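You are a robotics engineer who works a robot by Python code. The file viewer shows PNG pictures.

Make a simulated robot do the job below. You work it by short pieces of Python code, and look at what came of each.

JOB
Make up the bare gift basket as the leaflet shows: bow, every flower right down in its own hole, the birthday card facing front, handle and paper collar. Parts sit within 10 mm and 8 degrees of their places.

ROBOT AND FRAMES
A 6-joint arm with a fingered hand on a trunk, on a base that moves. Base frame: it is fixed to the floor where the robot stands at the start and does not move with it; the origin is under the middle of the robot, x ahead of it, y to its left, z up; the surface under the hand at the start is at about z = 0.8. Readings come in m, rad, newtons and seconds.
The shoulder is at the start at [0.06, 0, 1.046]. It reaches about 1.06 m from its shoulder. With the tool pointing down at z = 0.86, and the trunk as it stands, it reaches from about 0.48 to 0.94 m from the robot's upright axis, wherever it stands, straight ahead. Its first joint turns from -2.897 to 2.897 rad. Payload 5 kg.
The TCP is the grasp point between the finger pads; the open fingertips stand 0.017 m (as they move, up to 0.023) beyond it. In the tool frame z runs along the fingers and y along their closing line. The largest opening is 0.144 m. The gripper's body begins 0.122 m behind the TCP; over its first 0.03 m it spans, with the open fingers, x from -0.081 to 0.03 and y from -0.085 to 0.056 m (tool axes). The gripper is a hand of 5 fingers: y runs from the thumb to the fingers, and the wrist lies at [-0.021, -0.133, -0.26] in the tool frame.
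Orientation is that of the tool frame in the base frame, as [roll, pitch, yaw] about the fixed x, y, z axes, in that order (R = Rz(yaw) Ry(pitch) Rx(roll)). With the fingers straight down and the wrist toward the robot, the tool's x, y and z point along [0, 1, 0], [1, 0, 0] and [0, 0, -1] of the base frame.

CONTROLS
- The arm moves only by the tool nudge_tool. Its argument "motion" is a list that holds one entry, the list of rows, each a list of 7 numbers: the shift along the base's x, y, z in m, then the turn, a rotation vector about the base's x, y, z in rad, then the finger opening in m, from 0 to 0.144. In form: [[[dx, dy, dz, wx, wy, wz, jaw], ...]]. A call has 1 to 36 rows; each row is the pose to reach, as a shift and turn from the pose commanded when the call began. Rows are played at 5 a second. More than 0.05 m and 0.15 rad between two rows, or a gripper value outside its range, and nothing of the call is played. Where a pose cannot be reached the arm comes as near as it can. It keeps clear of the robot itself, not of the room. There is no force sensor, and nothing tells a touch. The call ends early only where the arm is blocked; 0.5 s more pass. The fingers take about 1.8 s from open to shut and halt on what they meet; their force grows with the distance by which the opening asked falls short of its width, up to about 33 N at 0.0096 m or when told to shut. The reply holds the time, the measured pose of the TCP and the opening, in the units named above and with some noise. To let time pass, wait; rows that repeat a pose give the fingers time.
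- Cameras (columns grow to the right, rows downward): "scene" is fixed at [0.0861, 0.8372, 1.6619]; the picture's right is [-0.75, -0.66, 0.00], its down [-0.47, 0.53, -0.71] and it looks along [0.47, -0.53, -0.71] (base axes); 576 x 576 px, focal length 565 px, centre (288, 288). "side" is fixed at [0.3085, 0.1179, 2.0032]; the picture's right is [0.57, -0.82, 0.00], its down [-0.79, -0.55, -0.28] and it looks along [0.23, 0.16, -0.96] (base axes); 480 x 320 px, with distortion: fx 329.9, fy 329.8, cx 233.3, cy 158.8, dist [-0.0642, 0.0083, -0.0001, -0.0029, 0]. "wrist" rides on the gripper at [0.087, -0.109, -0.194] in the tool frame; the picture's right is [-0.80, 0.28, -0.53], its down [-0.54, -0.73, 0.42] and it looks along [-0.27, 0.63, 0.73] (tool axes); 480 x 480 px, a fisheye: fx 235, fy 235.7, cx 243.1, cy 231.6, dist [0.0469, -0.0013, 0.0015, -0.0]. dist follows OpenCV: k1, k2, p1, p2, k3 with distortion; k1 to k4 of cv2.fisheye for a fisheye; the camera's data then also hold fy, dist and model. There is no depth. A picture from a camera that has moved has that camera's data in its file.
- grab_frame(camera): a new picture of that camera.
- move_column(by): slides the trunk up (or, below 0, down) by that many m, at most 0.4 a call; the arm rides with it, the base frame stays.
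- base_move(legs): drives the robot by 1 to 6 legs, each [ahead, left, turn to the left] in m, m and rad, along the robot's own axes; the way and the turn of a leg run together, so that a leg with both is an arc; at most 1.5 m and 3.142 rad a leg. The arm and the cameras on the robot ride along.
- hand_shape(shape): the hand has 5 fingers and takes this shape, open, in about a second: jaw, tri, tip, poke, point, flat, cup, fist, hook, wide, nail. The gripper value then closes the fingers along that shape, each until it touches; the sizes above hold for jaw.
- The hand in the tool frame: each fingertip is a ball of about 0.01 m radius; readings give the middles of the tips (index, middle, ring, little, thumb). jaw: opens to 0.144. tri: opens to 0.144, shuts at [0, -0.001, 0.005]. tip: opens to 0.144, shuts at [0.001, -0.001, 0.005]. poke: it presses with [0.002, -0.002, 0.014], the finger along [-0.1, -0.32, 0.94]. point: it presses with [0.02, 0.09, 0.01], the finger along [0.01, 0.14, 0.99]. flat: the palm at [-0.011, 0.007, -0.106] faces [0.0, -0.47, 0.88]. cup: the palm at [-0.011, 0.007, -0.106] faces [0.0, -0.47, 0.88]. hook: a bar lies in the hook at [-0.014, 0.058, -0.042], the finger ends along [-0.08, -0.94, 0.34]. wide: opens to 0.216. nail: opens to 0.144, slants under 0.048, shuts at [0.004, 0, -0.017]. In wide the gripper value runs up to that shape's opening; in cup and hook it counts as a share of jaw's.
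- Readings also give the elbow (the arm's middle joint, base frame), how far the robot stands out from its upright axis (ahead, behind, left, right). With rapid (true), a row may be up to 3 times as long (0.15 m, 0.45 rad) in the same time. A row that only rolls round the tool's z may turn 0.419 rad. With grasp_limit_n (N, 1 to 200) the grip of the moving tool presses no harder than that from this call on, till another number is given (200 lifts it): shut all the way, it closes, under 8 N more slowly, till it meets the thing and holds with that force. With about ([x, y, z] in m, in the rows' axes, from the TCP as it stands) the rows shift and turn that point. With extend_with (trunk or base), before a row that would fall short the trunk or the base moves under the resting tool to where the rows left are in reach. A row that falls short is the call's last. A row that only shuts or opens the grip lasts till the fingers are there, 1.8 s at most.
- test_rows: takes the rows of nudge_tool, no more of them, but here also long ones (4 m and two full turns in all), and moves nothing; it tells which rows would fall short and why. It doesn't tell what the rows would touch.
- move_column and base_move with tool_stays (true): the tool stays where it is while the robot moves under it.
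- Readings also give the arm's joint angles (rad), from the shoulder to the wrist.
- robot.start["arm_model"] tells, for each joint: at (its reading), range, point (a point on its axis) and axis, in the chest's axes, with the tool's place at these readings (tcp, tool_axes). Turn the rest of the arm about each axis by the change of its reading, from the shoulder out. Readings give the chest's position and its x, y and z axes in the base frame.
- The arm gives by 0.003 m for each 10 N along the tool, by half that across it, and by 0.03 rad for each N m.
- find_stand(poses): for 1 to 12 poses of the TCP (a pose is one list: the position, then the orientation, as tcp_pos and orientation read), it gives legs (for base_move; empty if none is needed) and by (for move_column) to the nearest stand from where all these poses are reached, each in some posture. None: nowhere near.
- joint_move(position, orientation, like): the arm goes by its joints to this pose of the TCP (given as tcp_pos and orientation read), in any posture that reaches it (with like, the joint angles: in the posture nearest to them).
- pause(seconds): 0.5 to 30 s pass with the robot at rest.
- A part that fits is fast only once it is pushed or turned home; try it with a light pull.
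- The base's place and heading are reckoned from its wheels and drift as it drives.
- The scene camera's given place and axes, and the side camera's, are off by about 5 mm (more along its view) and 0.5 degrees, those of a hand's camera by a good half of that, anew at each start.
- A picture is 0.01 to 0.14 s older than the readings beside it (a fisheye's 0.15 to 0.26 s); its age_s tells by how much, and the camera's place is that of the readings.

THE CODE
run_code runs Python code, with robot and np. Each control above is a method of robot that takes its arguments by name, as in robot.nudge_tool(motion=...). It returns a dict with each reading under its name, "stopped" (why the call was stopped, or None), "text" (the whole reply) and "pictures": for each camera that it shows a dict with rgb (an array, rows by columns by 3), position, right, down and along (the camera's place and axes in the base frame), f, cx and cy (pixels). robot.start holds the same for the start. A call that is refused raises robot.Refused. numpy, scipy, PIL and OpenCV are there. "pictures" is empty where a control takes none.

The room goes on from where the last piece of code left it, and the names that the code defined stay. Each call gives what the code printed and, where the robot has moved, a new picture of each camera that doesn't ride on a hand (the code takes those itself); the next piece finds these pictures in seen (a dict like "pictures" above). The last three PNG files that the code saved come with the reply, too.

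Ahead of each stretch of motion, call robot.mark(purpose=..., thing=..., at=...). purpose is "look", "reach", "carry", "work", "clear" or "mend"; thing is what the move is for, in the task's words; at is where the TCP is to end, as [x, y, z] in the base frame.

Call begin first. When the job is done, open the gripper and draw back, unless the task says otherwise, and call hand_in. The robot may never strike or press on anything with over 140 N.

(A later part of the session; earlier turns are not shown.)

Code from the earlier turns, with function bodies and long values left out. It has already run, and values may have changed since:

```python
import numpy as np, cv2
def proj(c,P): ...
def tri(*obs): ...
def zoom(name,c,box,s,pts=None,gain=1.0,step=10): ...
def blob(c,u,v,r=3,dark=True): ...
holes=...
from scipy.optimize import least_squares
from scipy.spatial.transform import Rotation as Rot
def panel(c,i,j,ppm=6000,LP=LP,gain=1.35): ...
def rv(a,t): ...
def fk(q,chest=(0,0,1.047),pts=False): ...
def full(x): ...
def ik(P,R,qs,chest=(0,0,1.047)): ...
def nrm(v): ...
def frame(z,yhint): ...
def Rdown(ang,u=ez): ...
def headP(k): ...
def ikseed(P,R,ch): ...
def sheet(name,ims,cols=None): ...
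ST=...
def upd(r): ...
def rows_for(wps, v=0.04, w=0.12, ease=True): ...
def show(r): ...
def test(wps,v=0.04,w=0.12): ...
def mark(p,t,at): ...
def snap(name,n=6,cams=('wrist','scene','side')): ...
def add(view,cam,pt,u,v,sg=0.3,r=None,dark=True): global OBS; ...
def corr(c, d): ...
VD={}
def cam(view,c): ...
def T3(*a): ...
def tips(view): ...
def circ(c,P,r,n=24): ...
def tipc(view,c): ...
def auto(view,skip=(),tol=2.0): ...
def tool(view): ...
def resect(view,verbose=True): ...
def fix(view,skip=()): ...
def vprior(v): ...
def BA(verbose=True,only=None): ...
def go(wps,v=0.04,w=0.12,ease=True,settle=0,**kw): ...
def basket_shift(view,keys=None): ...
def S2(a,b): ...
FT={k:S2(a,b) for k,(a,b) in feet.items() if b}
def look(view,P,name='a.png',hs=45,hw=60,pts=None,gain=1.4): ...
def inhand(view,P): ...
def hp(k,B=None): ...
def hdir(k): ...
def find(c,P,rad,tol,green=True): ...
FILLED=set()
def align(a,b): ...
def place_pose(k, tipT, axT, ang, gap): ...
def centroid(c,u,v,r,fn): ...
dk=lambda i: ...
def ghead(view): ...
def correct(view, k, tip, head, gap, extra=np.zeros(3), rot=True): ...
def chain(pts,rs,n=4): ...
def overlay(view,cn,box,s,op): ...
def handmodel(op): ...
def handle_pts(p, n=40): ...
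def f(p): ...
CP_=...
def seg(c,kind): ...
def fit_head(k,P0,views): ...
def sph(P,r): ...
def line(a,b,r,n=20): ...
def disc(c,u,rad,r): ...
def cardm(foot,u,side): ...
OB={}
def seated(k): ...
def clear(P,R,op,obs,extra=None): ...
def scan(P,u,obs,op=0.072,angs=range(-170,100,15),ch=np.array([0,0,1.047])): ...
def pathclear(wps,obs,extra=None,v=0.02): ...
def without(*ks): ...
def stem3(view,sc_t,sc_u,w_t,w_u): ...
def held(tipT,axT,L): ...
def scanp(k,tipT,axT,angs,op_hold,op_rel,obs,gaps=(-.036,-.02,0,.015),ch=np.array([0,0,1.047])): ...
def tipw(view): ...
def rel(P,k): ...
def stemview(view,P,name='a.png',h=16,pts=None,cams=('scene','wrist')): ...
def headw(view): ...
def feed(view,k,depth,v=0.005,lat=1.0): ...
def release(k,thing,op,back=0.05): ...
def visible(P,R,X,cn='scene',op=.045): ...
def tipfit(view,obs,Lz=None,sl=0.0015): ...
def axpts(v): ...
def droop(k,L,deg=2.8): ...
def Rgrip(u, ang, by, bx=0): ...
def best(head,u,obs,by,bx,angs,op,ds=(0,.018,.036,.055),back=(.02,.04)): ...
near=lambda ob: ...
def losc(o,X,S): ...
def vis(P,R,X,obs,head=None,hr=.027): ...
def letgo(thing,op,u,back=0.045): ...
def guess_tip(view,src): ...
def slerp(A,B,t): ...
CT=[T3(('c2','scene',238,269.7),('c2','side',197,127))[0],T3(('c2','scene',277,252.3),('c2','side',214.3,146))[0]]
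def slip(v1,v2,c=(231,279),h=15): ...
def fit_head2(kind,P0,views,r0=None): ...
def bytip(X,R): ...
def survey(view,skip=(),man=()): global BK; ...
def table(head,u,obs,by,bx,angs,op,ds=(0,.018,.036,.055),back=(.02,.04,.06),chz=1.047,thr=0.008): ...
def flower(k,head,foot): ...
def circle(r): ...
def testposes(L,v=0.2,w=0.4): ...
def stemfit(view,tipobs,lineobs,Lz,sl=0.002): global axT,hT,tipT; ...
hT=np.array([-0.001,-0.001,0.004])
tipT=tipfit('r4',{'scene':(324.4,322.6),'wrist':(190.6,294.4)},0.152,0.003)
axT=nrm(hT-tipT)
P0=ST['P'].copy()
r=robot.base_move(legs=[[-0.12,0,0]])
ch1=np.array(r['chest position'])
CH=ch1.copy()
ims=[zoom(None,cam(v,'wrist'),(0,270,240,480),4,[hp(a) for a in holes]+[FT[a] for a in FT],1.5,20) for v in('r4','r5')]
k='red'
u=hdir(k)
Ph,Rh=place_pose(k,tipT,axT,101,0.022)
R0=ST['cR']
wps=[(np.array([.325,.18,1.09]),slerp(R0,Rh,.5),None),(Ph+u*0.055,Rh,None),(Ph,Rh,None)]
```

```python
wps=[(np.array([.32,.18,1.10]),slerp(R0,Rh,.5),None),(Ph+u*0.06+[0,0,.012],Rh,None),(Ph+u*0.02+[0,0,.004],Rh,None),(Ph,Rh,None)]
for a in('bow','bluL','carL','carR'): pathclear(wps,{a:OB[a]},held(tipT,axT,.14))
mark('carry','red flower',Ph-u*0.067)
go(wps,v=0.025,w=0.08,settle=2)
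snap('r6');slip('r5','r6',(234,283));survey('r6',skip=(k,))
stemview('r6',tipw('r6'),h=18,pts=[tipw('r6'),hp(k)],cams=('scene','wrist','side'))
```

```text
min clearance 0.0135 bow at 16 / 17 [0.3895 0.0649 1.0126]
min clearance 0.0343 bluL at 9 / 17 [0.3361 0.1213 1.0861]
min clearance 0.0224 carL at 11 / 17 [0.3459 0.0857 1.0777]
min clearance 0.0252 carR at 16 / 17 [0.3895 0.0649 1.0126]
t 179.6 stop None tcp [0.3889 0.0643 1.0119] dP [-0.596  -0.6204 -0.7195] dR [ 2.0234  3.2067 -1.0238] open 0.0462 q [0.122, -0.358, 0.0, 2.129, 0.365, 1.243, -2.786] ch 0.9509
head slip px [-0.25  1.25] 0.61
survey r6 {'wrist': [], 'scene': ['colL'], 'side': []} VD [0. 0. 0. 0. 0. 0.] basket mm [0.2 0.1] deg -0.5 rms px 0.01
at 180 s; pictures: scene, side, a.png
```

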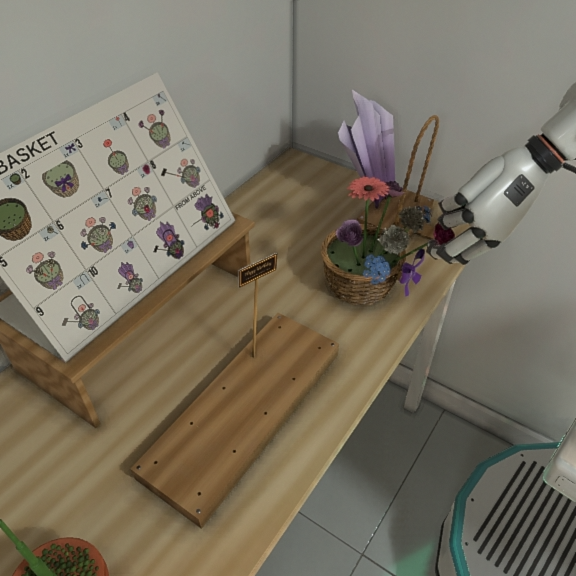

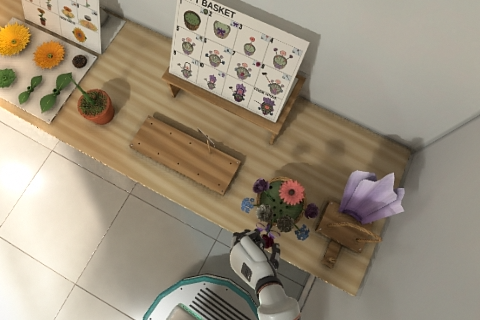

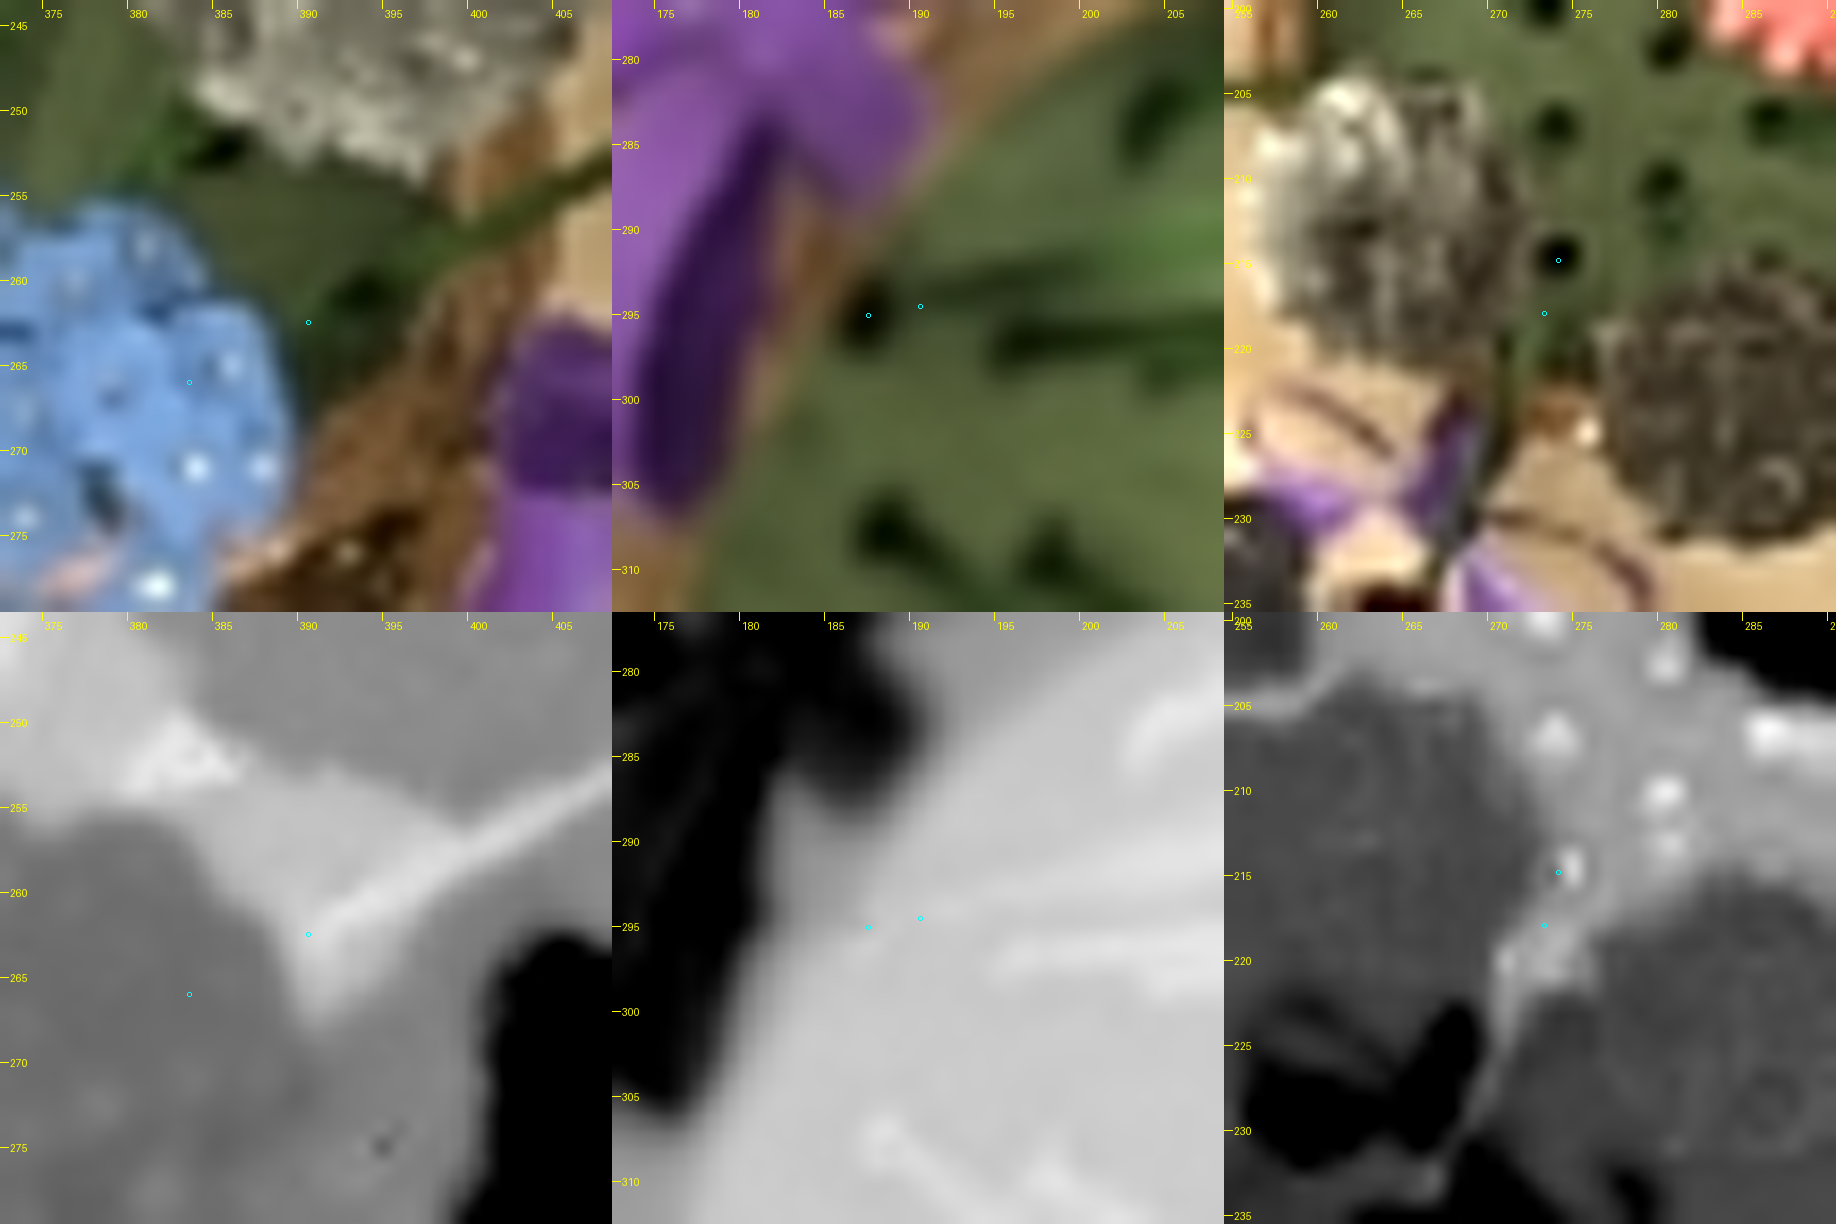

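```python
L_=list(np.linspace(tipw('r6'),headw('r6'),9));pts=[hp(a) for a in holes]+L_
ims=[zoom(None,cam('r6','wrist'),(175,265,235,325),11,pts,1.9,5),zoom(None,cam('r6','side'),(250,195,300,245),13,pts,1.9,5),zoom(None,cam('r6','scene'),(380,220,446,286),10,pts,1.7,5)];sheet('a.png',ims)
for a in holes: print(a,proj(cam('r6','wrist'),hp(a)).round(1),proj(cam('r6','side'),hp(a)).round(1))
```

```text
gerb [198.5 309.3] [280.3 202.6]
purL [205.8 297.8] [273.3 199.9]
purR [189.9 319.6] [286.5 206.8]
carL [197.1 296.9] [274.  207.3]
carR [189.2 307.6] [280.2 210.6]
bluL [204.7 283.7] [266.3 205.1]
bluR [178.5 318.3] [286.6 215.6]
red [187.6 295.1] [274.2 214.9]
card [214.4 289.3] [267.7 195.3]
hanL [221.  295.3] [269.9 187. ]
hanR [188.4 341.4] [298.8 201.9]
colL [217.1 314.8] [281.6 184. ]
colR [203.7 334.1] [294.1 190.5]
at 180 s; pictures: a.png
```

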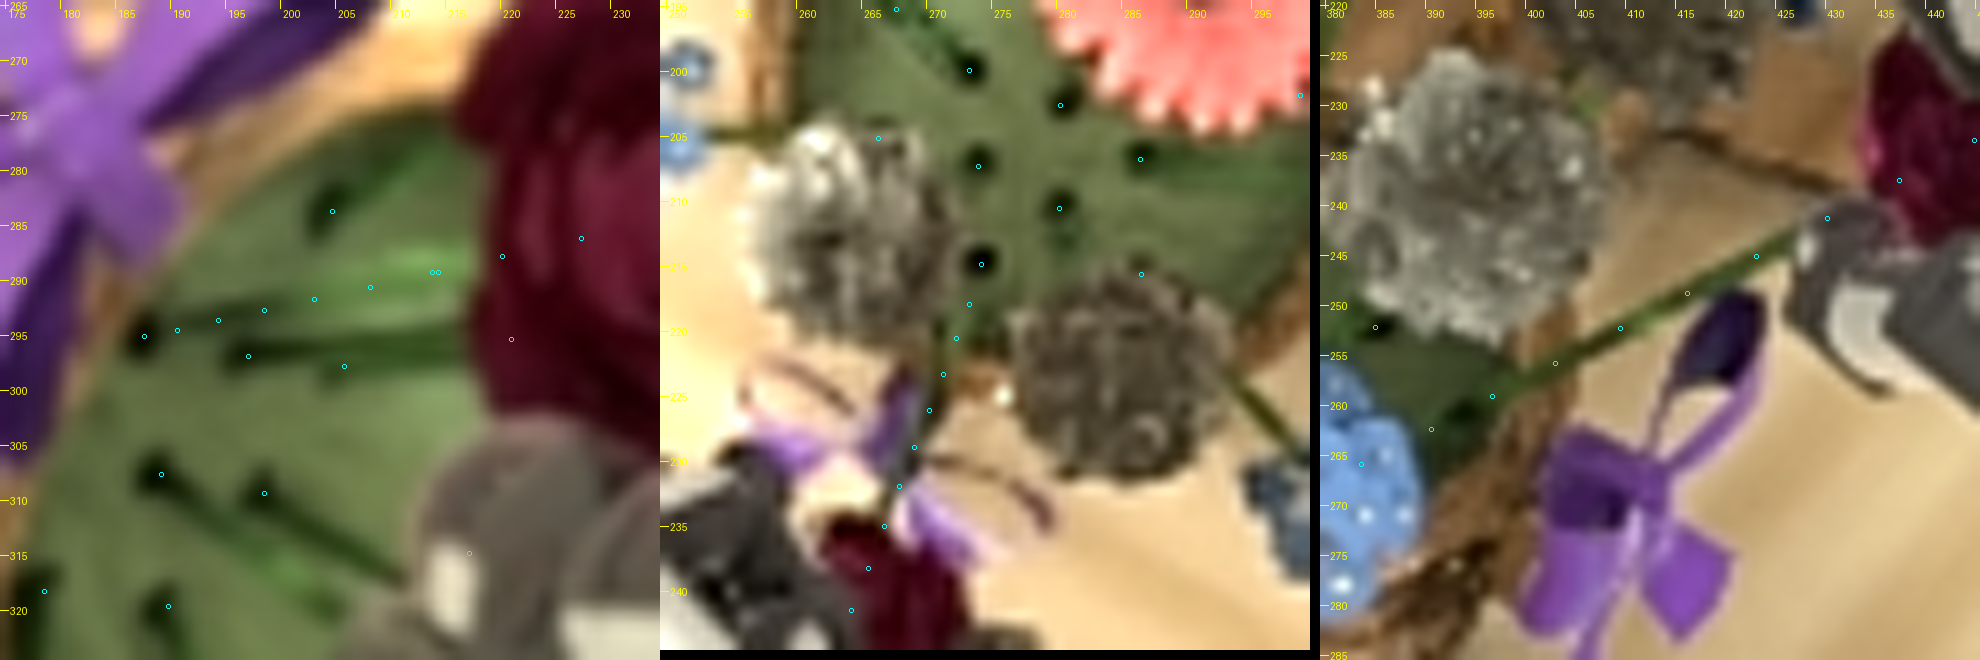

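```python
man=[('wrist','red',(187.3,295.1)),('wrist','carR',(188.5,307.5)),('wrist','gerb',(198.1,309.3)),('wrist','purR',(189.4,319.9)),('wrist','bluL',(204.0,283.8)),('wrist','carL',(196.3,297.0)),('side','red',(274.2,214.7)),('side','carL',(274.0,207.0)),('side','carR',(280.3,210.2)),('side','purL',(273.5,199.8)),('side','gerb',(280.5,202.4))]
survey('r6',man=man)
stemfit('r6',{'wrist':(190.6,294.3)},{'scene':[(403,255.3),(409.5,251.7),(416,248.3),(423,244.4)],'wrist':[(208,290.2)],'side':[(270.9,223.3),(269.9,226)]},0.150)
P,R=correct('r6',k,tipw('r6'),headw('r6'),0.004)
go([(P,R,None)],v=0.007,settle=2)
snap('r7');slip('r6','r7',(234,283));VD['r7']=VD['r6']
L_=list(np.linspace(tipw('r7'),headw('r7'),9));pts=[hp(a) for a in holes]+L_
ims=[zoom(None,cam('r7','wrist'),(175,265,235,325),11,pts,1.9,5),zoom(None,cam('r7','side'),(250,195,300,245),13,pts,1.9,5),zoom(None,cam('r7','scene'),(380,220,446,286),10,pts,1.7,5)];sheet('a.png',ims)
for a in holes: print(a,proj(cam('r7','wrist'),hp(a)).round(1))
print(rel(tipw('r7'),k))
```

```text
survey r6 {'wrist': ['red', 'carR', 'gerb', 'purR', 'bluL', 'carL'], 'scene': ['colL'], 'side': ['red', 'carL', 'carR', 'purL', 'gerb']} VD [ 0.5  0.1  0.1 -0.2  1.6 -0.1] basket mm [0.8 0.2] deg -0.5 rms px 0.14
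tip [0.0004 0.0219 0.153 ] head [-0.0018 -0.0004  0.0043] L 0.1504 res [ 0.1 -0.   0.2  0.3  0.4  0.1 -0.2 -0.4 -0.2 -0.4 -0.7  0.1 -0. ] gap 19.6 lateral [-0.  0.  0.] mm
t 180.9 stop None tcp [0.3975 0.0666 0.9983] dP [-0.7897  0.5366 -1.4977] dR [ 5.1369  1.8741 -1.2899] open 0.0462 q [0.117, -0.33, 0.0, 2.142, 0.401, 1.199, -2.801] ch 0.9509
head slip px [-0.25  0.  ] 0.82
gerb [200.7 309.5]
purL [208.2 297.6]
purR [191.9 320.2]
carL [199.4 296.8]
carR [191.4 307.9]
bluL [207.2 283.1]
bluR [180.5 319. ]
red [189.8 294.9]
card [216.9 288.9]
hanL [223.4 295. ]
hanR [190.3 342.6]
colL [219.4 315. ]
colR [205.8 334.9]
gap 5.0 lateral [-0.5  0.4 -0.4] mm
at 181 s; pictures: scene, side, a.png
```

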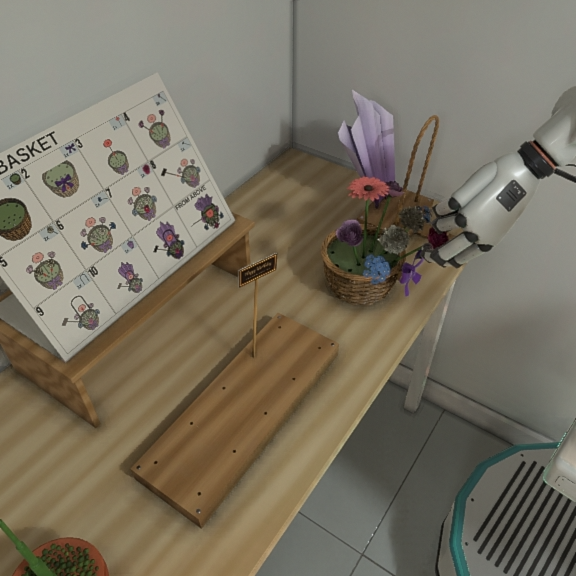

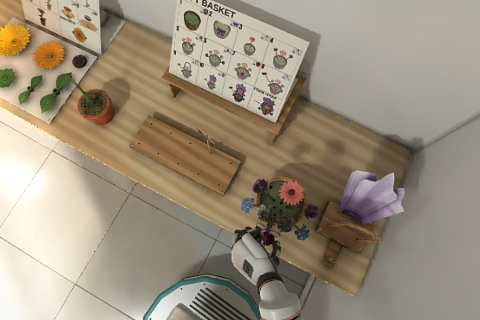

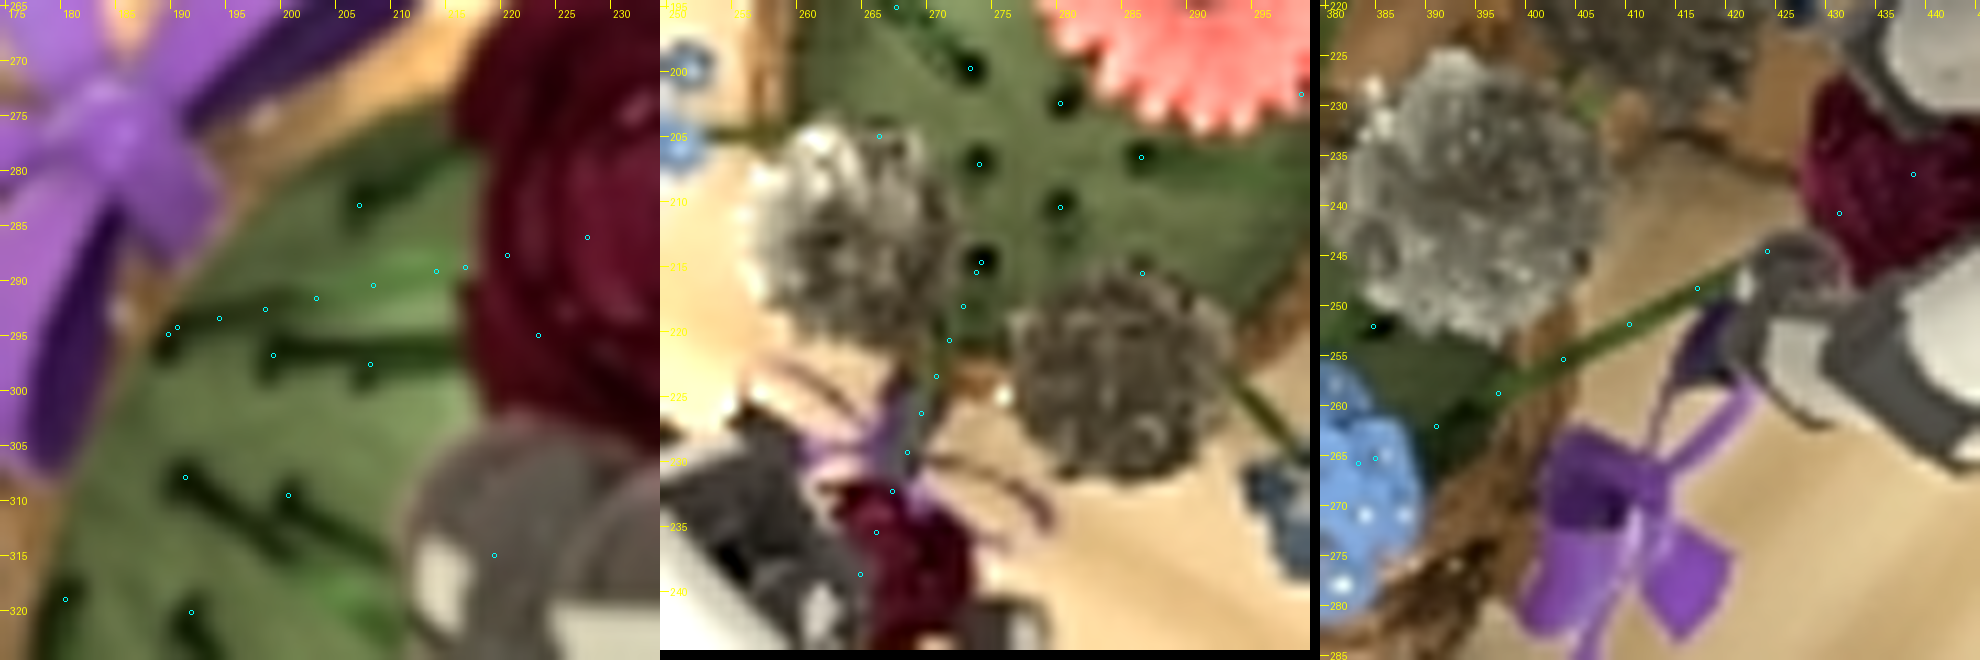

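```python
feed('r7',k,0.018)
snap('r8');VD['r8']=VD['r6'];print('lag',(ST['P']-ST['cP'])@u);slip('r7','r8',(234,283));print(rel(tipw('r8'),k))
L_=list(np.linspace(tipw('r8'),headw('r8'),9));pts=[hp(a) for a in holes]+L_
ims=[zoom(None,cam('r8','wrist'),(175,265,235,325),11,pts,1.9,5),zoom(None,cam('r8','side'),(250,195,300,245),13,pts,1.9,5),zoom(None,cam('r8','scene'),(380,220,446,286),10,pts,1.7,5)];sheet('a.png',ims)
```

```text
t 182.4 stop None tcp [0.4129 0.0674 0.981 ] dP [-0.0054  0.103  -1.0564] dR [ 5.8848  4.3058 -2.0629] open 0.0462 q [0.11, -0.279, 0.0, 2.142, 0.438, 1.148, -2.82] ch 0.9509
lag -0.0008349806202433836
head slip px [0. 0.] 0.91
gap -16.9 lateral [0.6 0.3 0.5] mm
at 182 s; pictures: scene, side, a.png
```

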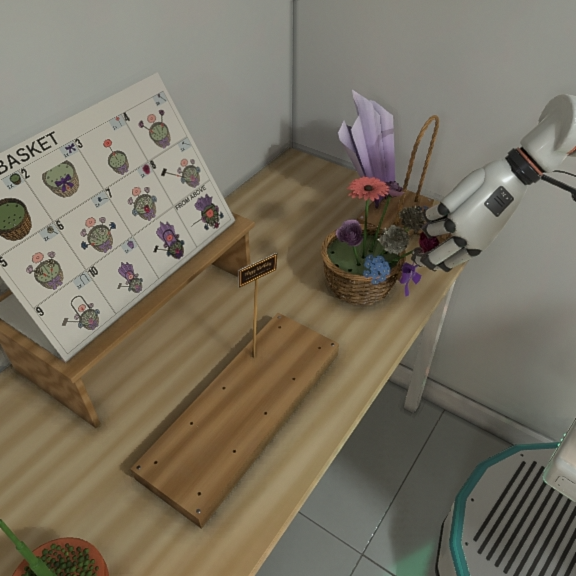

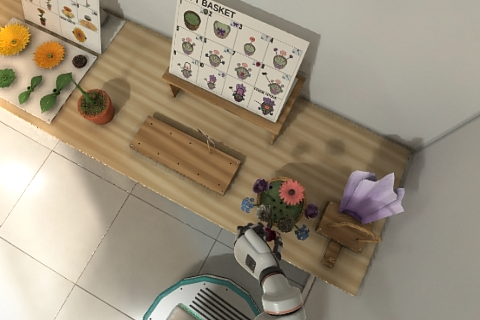

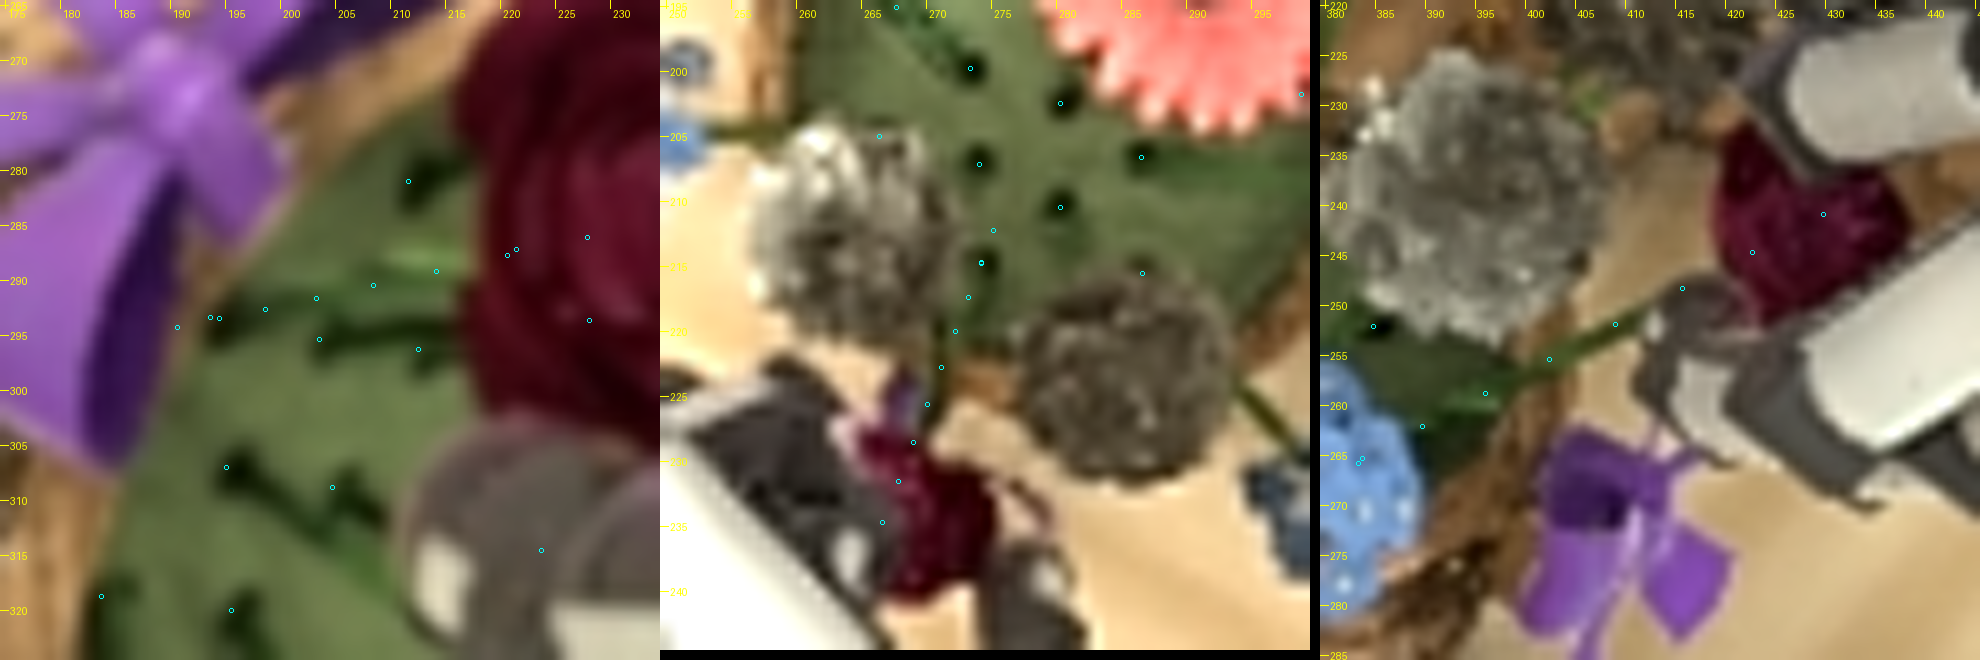

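```python
feed('r8',k,0.048,lat=0)
snap('r9');VD['r9']=VD['r6'];print('lag',(ST['P']-ST['cP'])@u);slip('r8','r9',(234,283));print(rel(tipw('r9'),k))
L_=list(np.linspace(tipw('r9'),headw('r9'),9));pts=[hp(a) for a in holes]+L_
ims=[zoom(None,cam('r9','wrist'),(175,245,275,345),7,pts,1.9,5),zoom(None,cam('r9','side'),(250,195,300,245),13,pts,1.9,5),zoom(None,cam('r9','scene'),(380,210,446,276),10,pts,1.7,5)];sheet('a.png',ims)
```

```text
t 184.3 stop None tcp [0.4313 0.0698 0.9574] dP [-0.6823  0.3354 -0.1813] dR [ 6.9768  3.6622 -0.4427] open 0.0467 q [0.098, -0.211, 0.0, 2.14, 0.492, 1.08, -2.845] ch 0.9509
lag 0.00025243079390470624
head slip px [0.5 0. ] 0.82
gap -47.5 lateral [0.2 2.3 0.4] mm
at 184 s; pictures: scene, side
```

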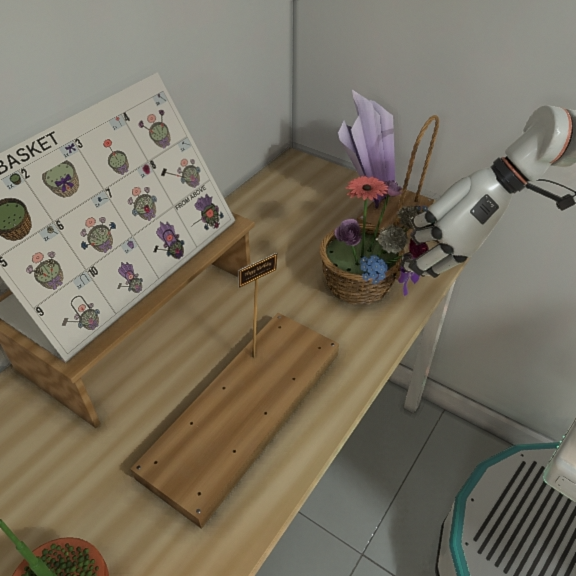

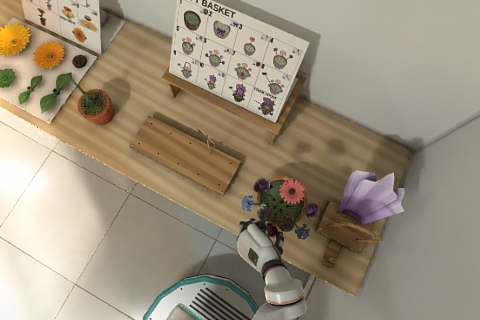

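```python
snap('r10');VD['r10']=VD['r6']
pts=[hp(a) for a in holes]
ims=[zoom(None,cam(v,c),b,s,pts,1.7,5) for c,b,s in(('side',(240,170,320,245),8),('scene',(315,215,425,310),6)) for v in('r8','r10')];sheet('b.png',ims,2)
ims=[zoom(None,cam(v,'wrist'),(165,245,275,355),7,pts,1.9,5) for v in('r8','r10')];sheet('c.png',ims)
```

```text
at 184 s; pictures: b.png, c.png
```

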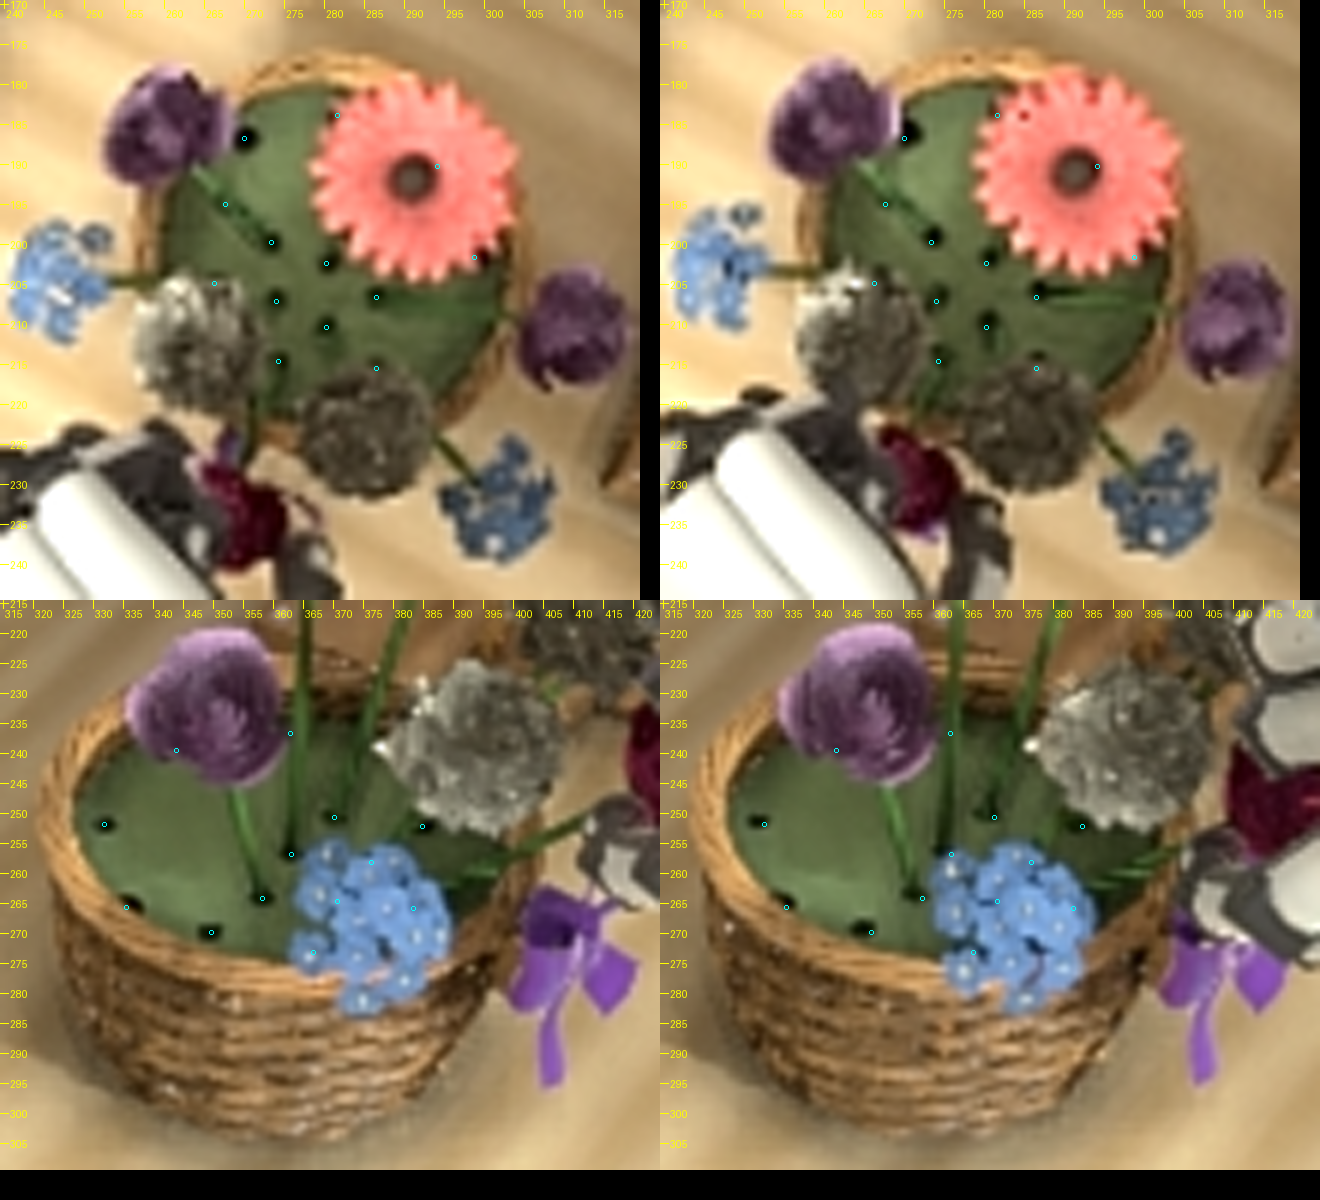

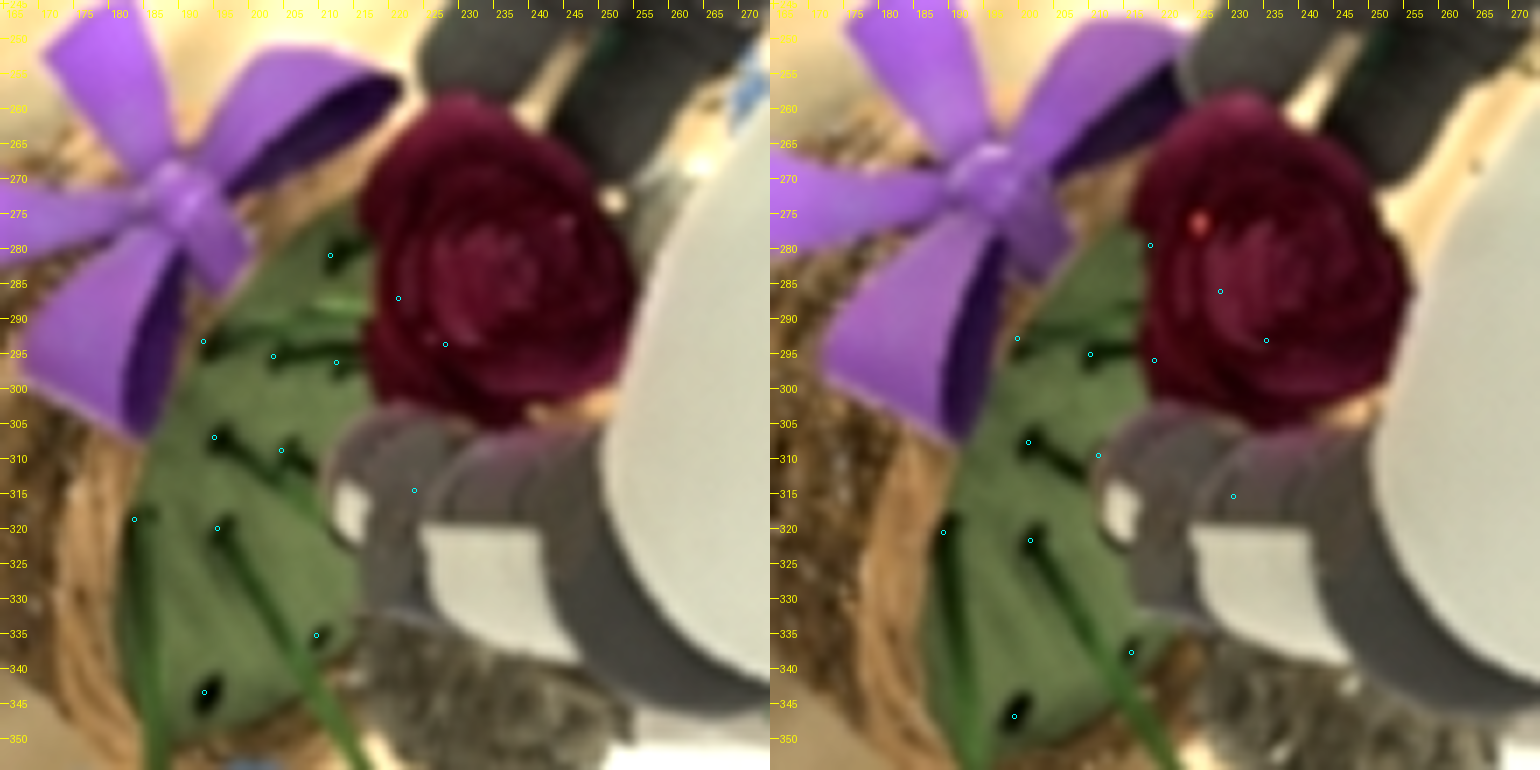

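```python
FILLED.add('red');OB['red']=flower('red',droop('red',.105,3.0),hp('red'))
ctr=.5*(np.array(CT[0])+np.array(CT[1]))-[0,0,.022]
ims=[]
for v,c,h in(('r10','scene',28),('r10','side',20),('c8','wrist',32),('c1','wrist',32),('c4','wrist',32),('r5','wrist',32)):
    C=cam(v,c);uu,vv=proj(C,ctr).round().astype(int);print(v,c,uu,vv)
    uu=int(np.clip(uu,h,C['rgb'].shape[1]-h));vv=int(np.clip(vv,h,C['rgb'].shape[0]-h))
    ims.append(zoom(None,C,(uu-h,vv-h,uu+h,vv+h),int(320/h),[np.array(x) for x in CT],1.7,5))
sheet('a.png',ims,3)
```

```text
r10 scene 259 272
r10 side 206 138
c8 wrist 331 118
c1 wrist 366 426
c4 wrist 300 147
r5 wrist 324 398
at 184 s; pictures: a.png
```

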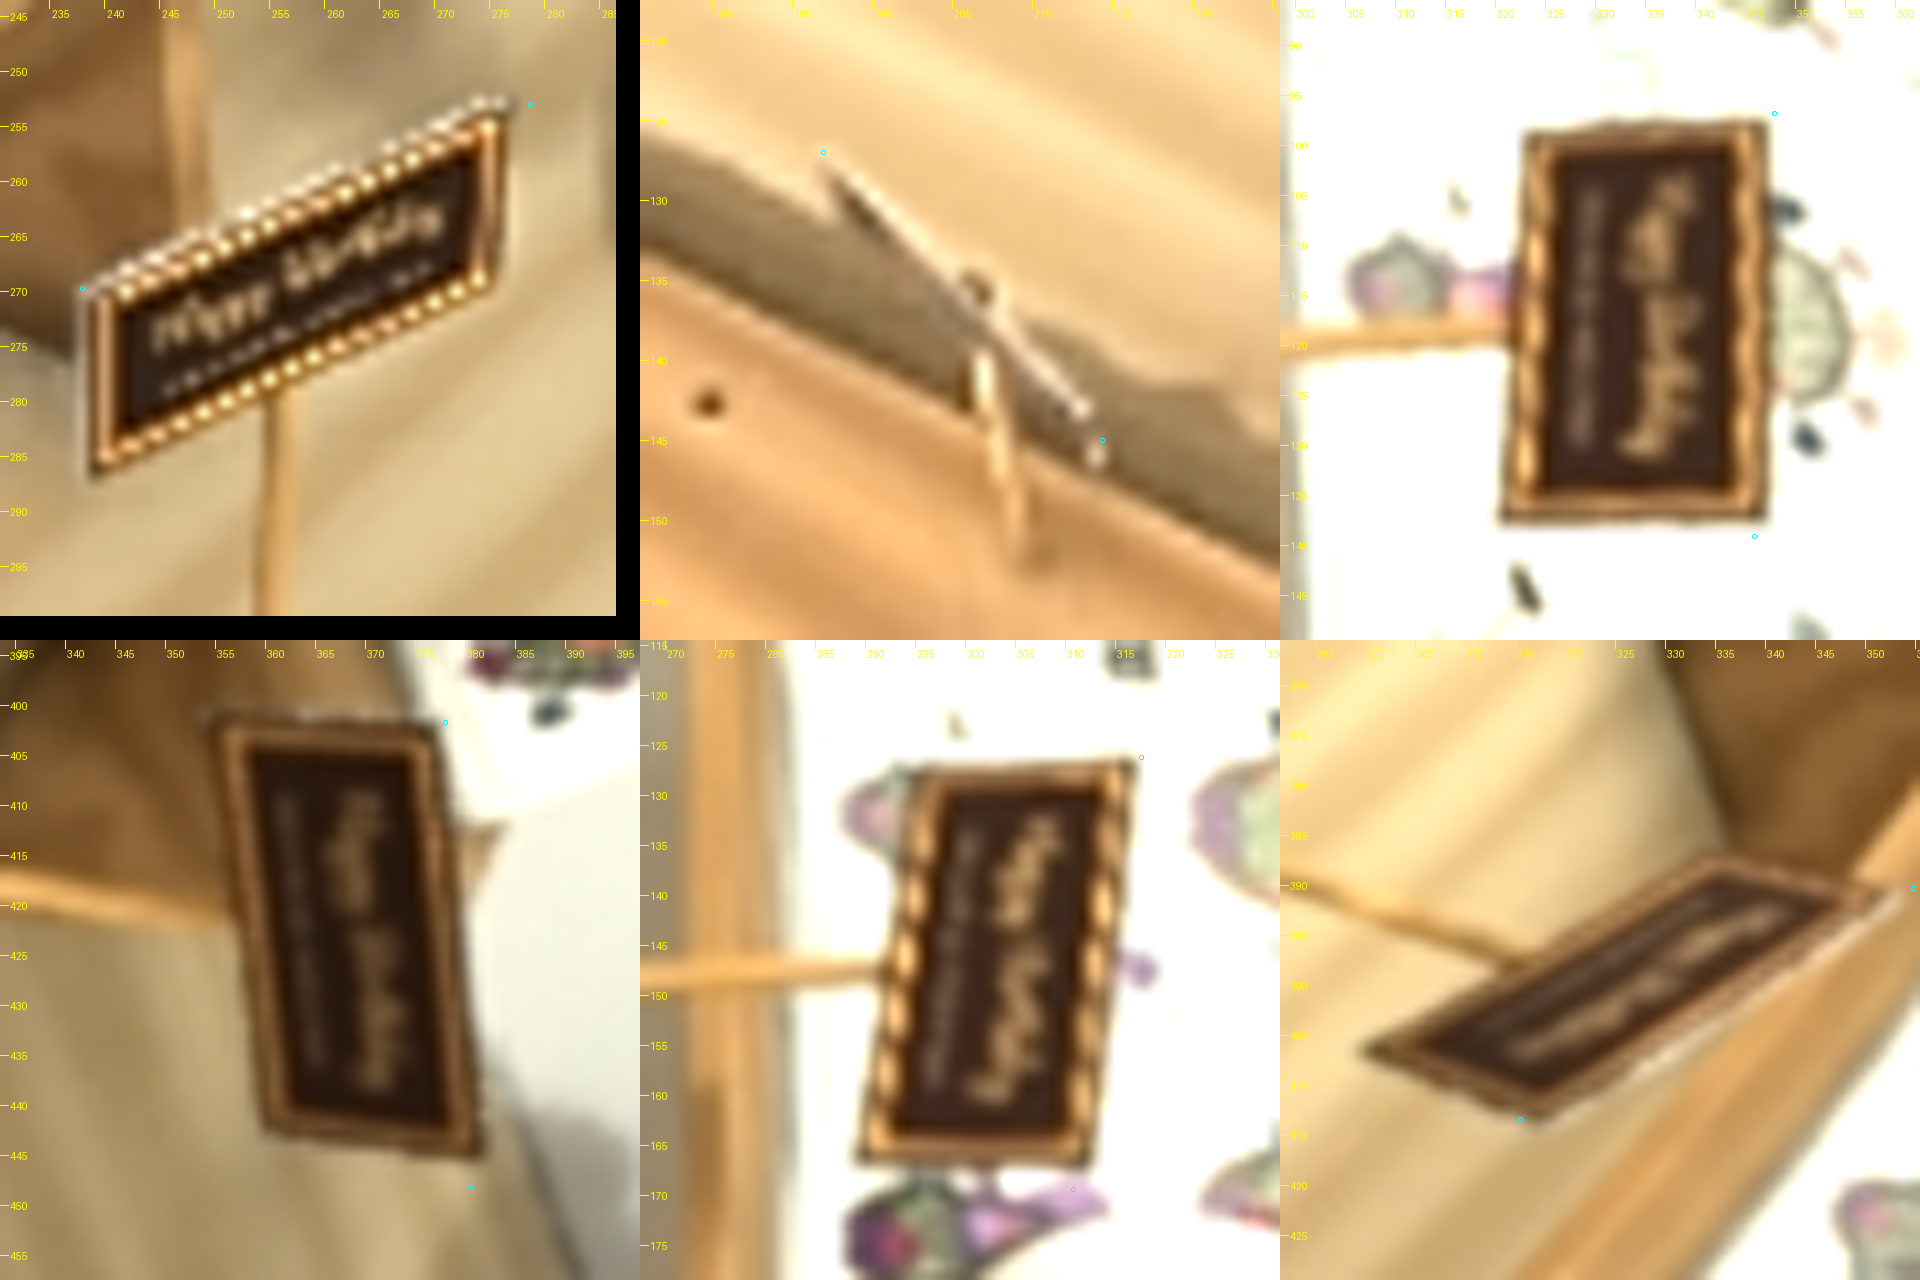

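```python
CO={('r10','scene'):[(238.3,270.3),(276.7,253.5),(275.7,270.0),(238.6,287.2)],('c8','wrist'):[(347.3,97.6),(347.0,137.7),(320.5,137.8),(323.0,98.5)],('c1','wrist'):[(377.0,401.7),(381.9,445.6),(359.8,443.0),(354.3,401.0)],('c4','wrist'):[(317.0,126.3),(312.3,167.2),(288.9,167.0),(294.0,127.3)],('r5','wrist'):[(352.8,390.8),(317.3,413.6),(299.4,406.5),(334.5,386.7)]}
def corners(c,Rm,w,h): # Rm columns: back normal, left, up
    return np.array([c+Rm@[0,a*w/2,b*h/2] for a,b in((1,1),(-1,1),(-1,-1),(1,-1))])
def f(x):
    Q=corners(x[:3],Rot.from_rotvec(x[3:6]).as_matrix(),x[6],x[7]);return np.concatenate([(proj(cam(*v),Q)-np.array(o)).ravel() for v,o in CO.items()])
s=least_squares(f,np.r_[ctr,0,0,-.2,.072,.043],x_scale=.001,loss='soft_l1');cC,cR_,cw,chh=s.x[:3],Rot.from_rotvec(s.x[3:6]).as_matrix(),s.x[6],s.x[7]
print(cC,cR_,cw,chh,s.fun.round(1));print('yaw',np.degrees(np.arctan2(cR_[1,0],cR_[0,0])))
print('foot in card frame',cR_.T@(FT['card']-cC))
```

```text
[0.5492 0.3815 1.0483] [[ 0.9819  0.1876 -0.0245]
 [-0.1886  0.9807 -0.0515]
 [ 0.0144  0.0552  0.9984]] 0.07244686377793569 0.03535987042947121 [-0.1 -0.  -0.3 -0.7 -0.1 -0.5 -0.2 -0.1 -0.6 -0.2 -0.  -0.1 -0.4  0.1 -0.5  0.2 -0.   0.3 -0.4  0.3 -0.2  0.1  0.2  0.3 -0.5  0.5 -0.1  0.6 -0.5  0.5  0.5
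  0.4  0.8 -0.2  1.  -0.2  0.6 -0.6  0.7 -0.5]
yaw -10.87272679218469
foot in card frame [ 0.0063  0.0026 -0.2169]
at 184 s; pictures: none, as the robot has not moved
```

```python
RC=np.c_[cR_[:,1],cR_[:,0],-cR_[:,2]];PC=cC+cR_[:,2]*0.009+cR_[:,0]*0.002
R0=ST['cR'];zt=R0[:,2];c0=ST['cP']
w1=(c0-zt*0.05,None,None)
w2=(c0-zt*0.08+[0,0.02,.05],slerp(R0,RC,.15),None);w3=(np.array([.45,.25,1.14]),slerp(R0,RC,.65),0.04);w4=(PC+cR_[:,2]*0.075+[-.01,-.01,0],RC,None);w5=(PC+cR_[:,2]*0.05,RC,None)
wps=[w1,w2,w3,w4,w5]
j=ST['jaw'];ST['jaw']=0.06
pathclear(wps,without('red'));pathclear(wps[1:],{a:OB[a] for a in('rcard','purL','gerb')});t=test(wps);ST['jaw']=j
uc=hdir('card');Rp=Rdown(0,uc)
for g in(-.047,.02,.08):
    Pp=hp('card')+uc*(0.256+g);print(Pp,ikseed(Pp,Rp,CH),clear(Pp,Rp,.03,without('rcard')))
```

```text
min clearance 0.0134 carL at 0 / 40 [0.419  0.0708 0.9723]
min clearance 0.0319 rcard at 37 / 38 [0.5497 0.3781 1.1073]
21 every row is in reach
fingertips at the last pose, as now bent (base frame): [[0.581, 0.385, 1.103], [0.578, 0.36, 1.101], [0.534, 0.339, 1.197], [0.53, 0.323, 1.204], [0.515, 0.386, 1.102]]
[0.5333 0.2637 1.0373] (array([-0.7195,  0.457 ,  0.    ,  1.1958, -1.3487,  1.5919,  0.0327]), np.float64(1.335966894992326e-11)) (np.float64(0.06645234912562012), 'purL')
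[0.5306 0.3063 1.0889] (array([-0.7732,  0.5799,  0.    ,  0.8839, -1.4266,  1.8091, -0.1723]), np.float64(5.341863273207925e-12)) (np.float64(0.12769764739080308), 'purL')
[0.5282 0.3445 1.1352] (array([-0.8178,  0.9089,  0.    ,  0.2052, -1.6533,  2.1841, -0.6123]), np.float64(0.0014841175205158256)) (np.float64(0.18540471114839727), 'purL')
at 184 s; pictures: scene, side
```

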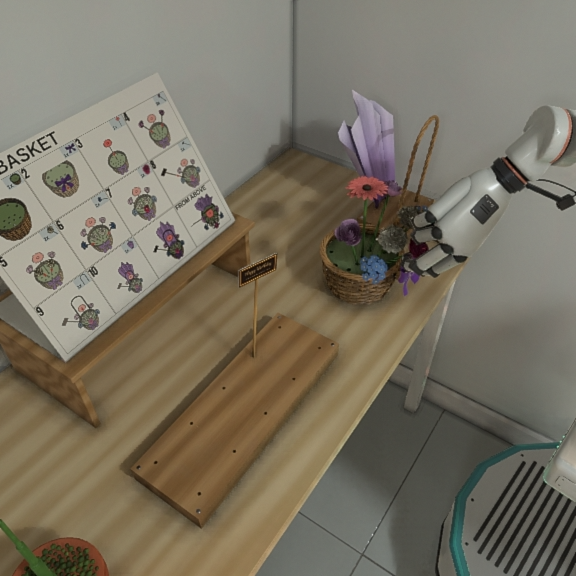

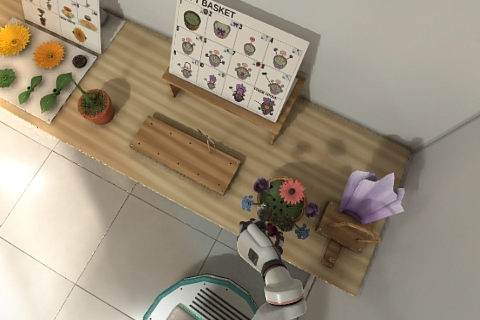

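```python
pts=[np.array(v) for v in CP_.values()]
ims=[zoom(None,cam('0','wrist'),(150,120,290,290),5,pts,1.3,10),zoom(None,cam('bow1','wrist'),(0,10,170,290),3,pts,1.3,20),zoom(None,cam('bow5','wrist'),(110,0,240,190),4,pts,1.3,10)];sheet('a.png',ims)
ims=[zoom(None,cam('0','scene'),(325,80,425,230),6,pts,1.4,10),zoom(None,cam('r10','side'),(315,160,415,260),9,pts,1.4,10)];sheet('b.png',ims)
ims=[zoom(None,cam('b8','wrist'),(0,60,170,290),4,pts,1.3,20),zoom(None,cam('c8','wrist'),(180,340,360,460),5,pts,1.2,20)];sheet('c.png',ims)
```

```text
Traceback (most recent call last):
  File "code141", line 1, in <module>
    pts=[np.array(v) for v in CP_.values()]
         ~~~~~~~~^^^
ValueError: setting an array element with a sequence. The requested array has an inhomogeneous shape after 1 dimensions. The detected shape was (2,) + inhomogeneous part.
at 184 s; pictures: none, as the robot has not moved
```

```python
pts=[np.array(v[0]) for v in CP_.values()]
ims=[zoom(None,cam('0','wrist'),(150,120,290,290),5,pts,1.3,10),zoom(None,cam('bow1','wrist'),(0,10,170,290),3,pts,1.3,20),zoom(None,cam('bow5','wrist'),(110,0,240,190),4,pts,1.3,10)];sheet('a.png',ims)
ims=[zoom(None,cam('0','scene'),(325,80,425,230),6,pts,1.4,10),zoom(None,cam('r10','side'),(315,160,415,260),9,pts,1.4,10)];sheet('b.png',ims)
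ims=[zoom(None,cam('b8','wrist'),(0,60,170,290),4,pts,1.3,20),zoom(None,cam('c8','wrist'),(180,340,360,460),5,pts,1.2,20)];sheet('c.png',ims)
```

```text
at 184 s; pictures: b.png, c.png
```

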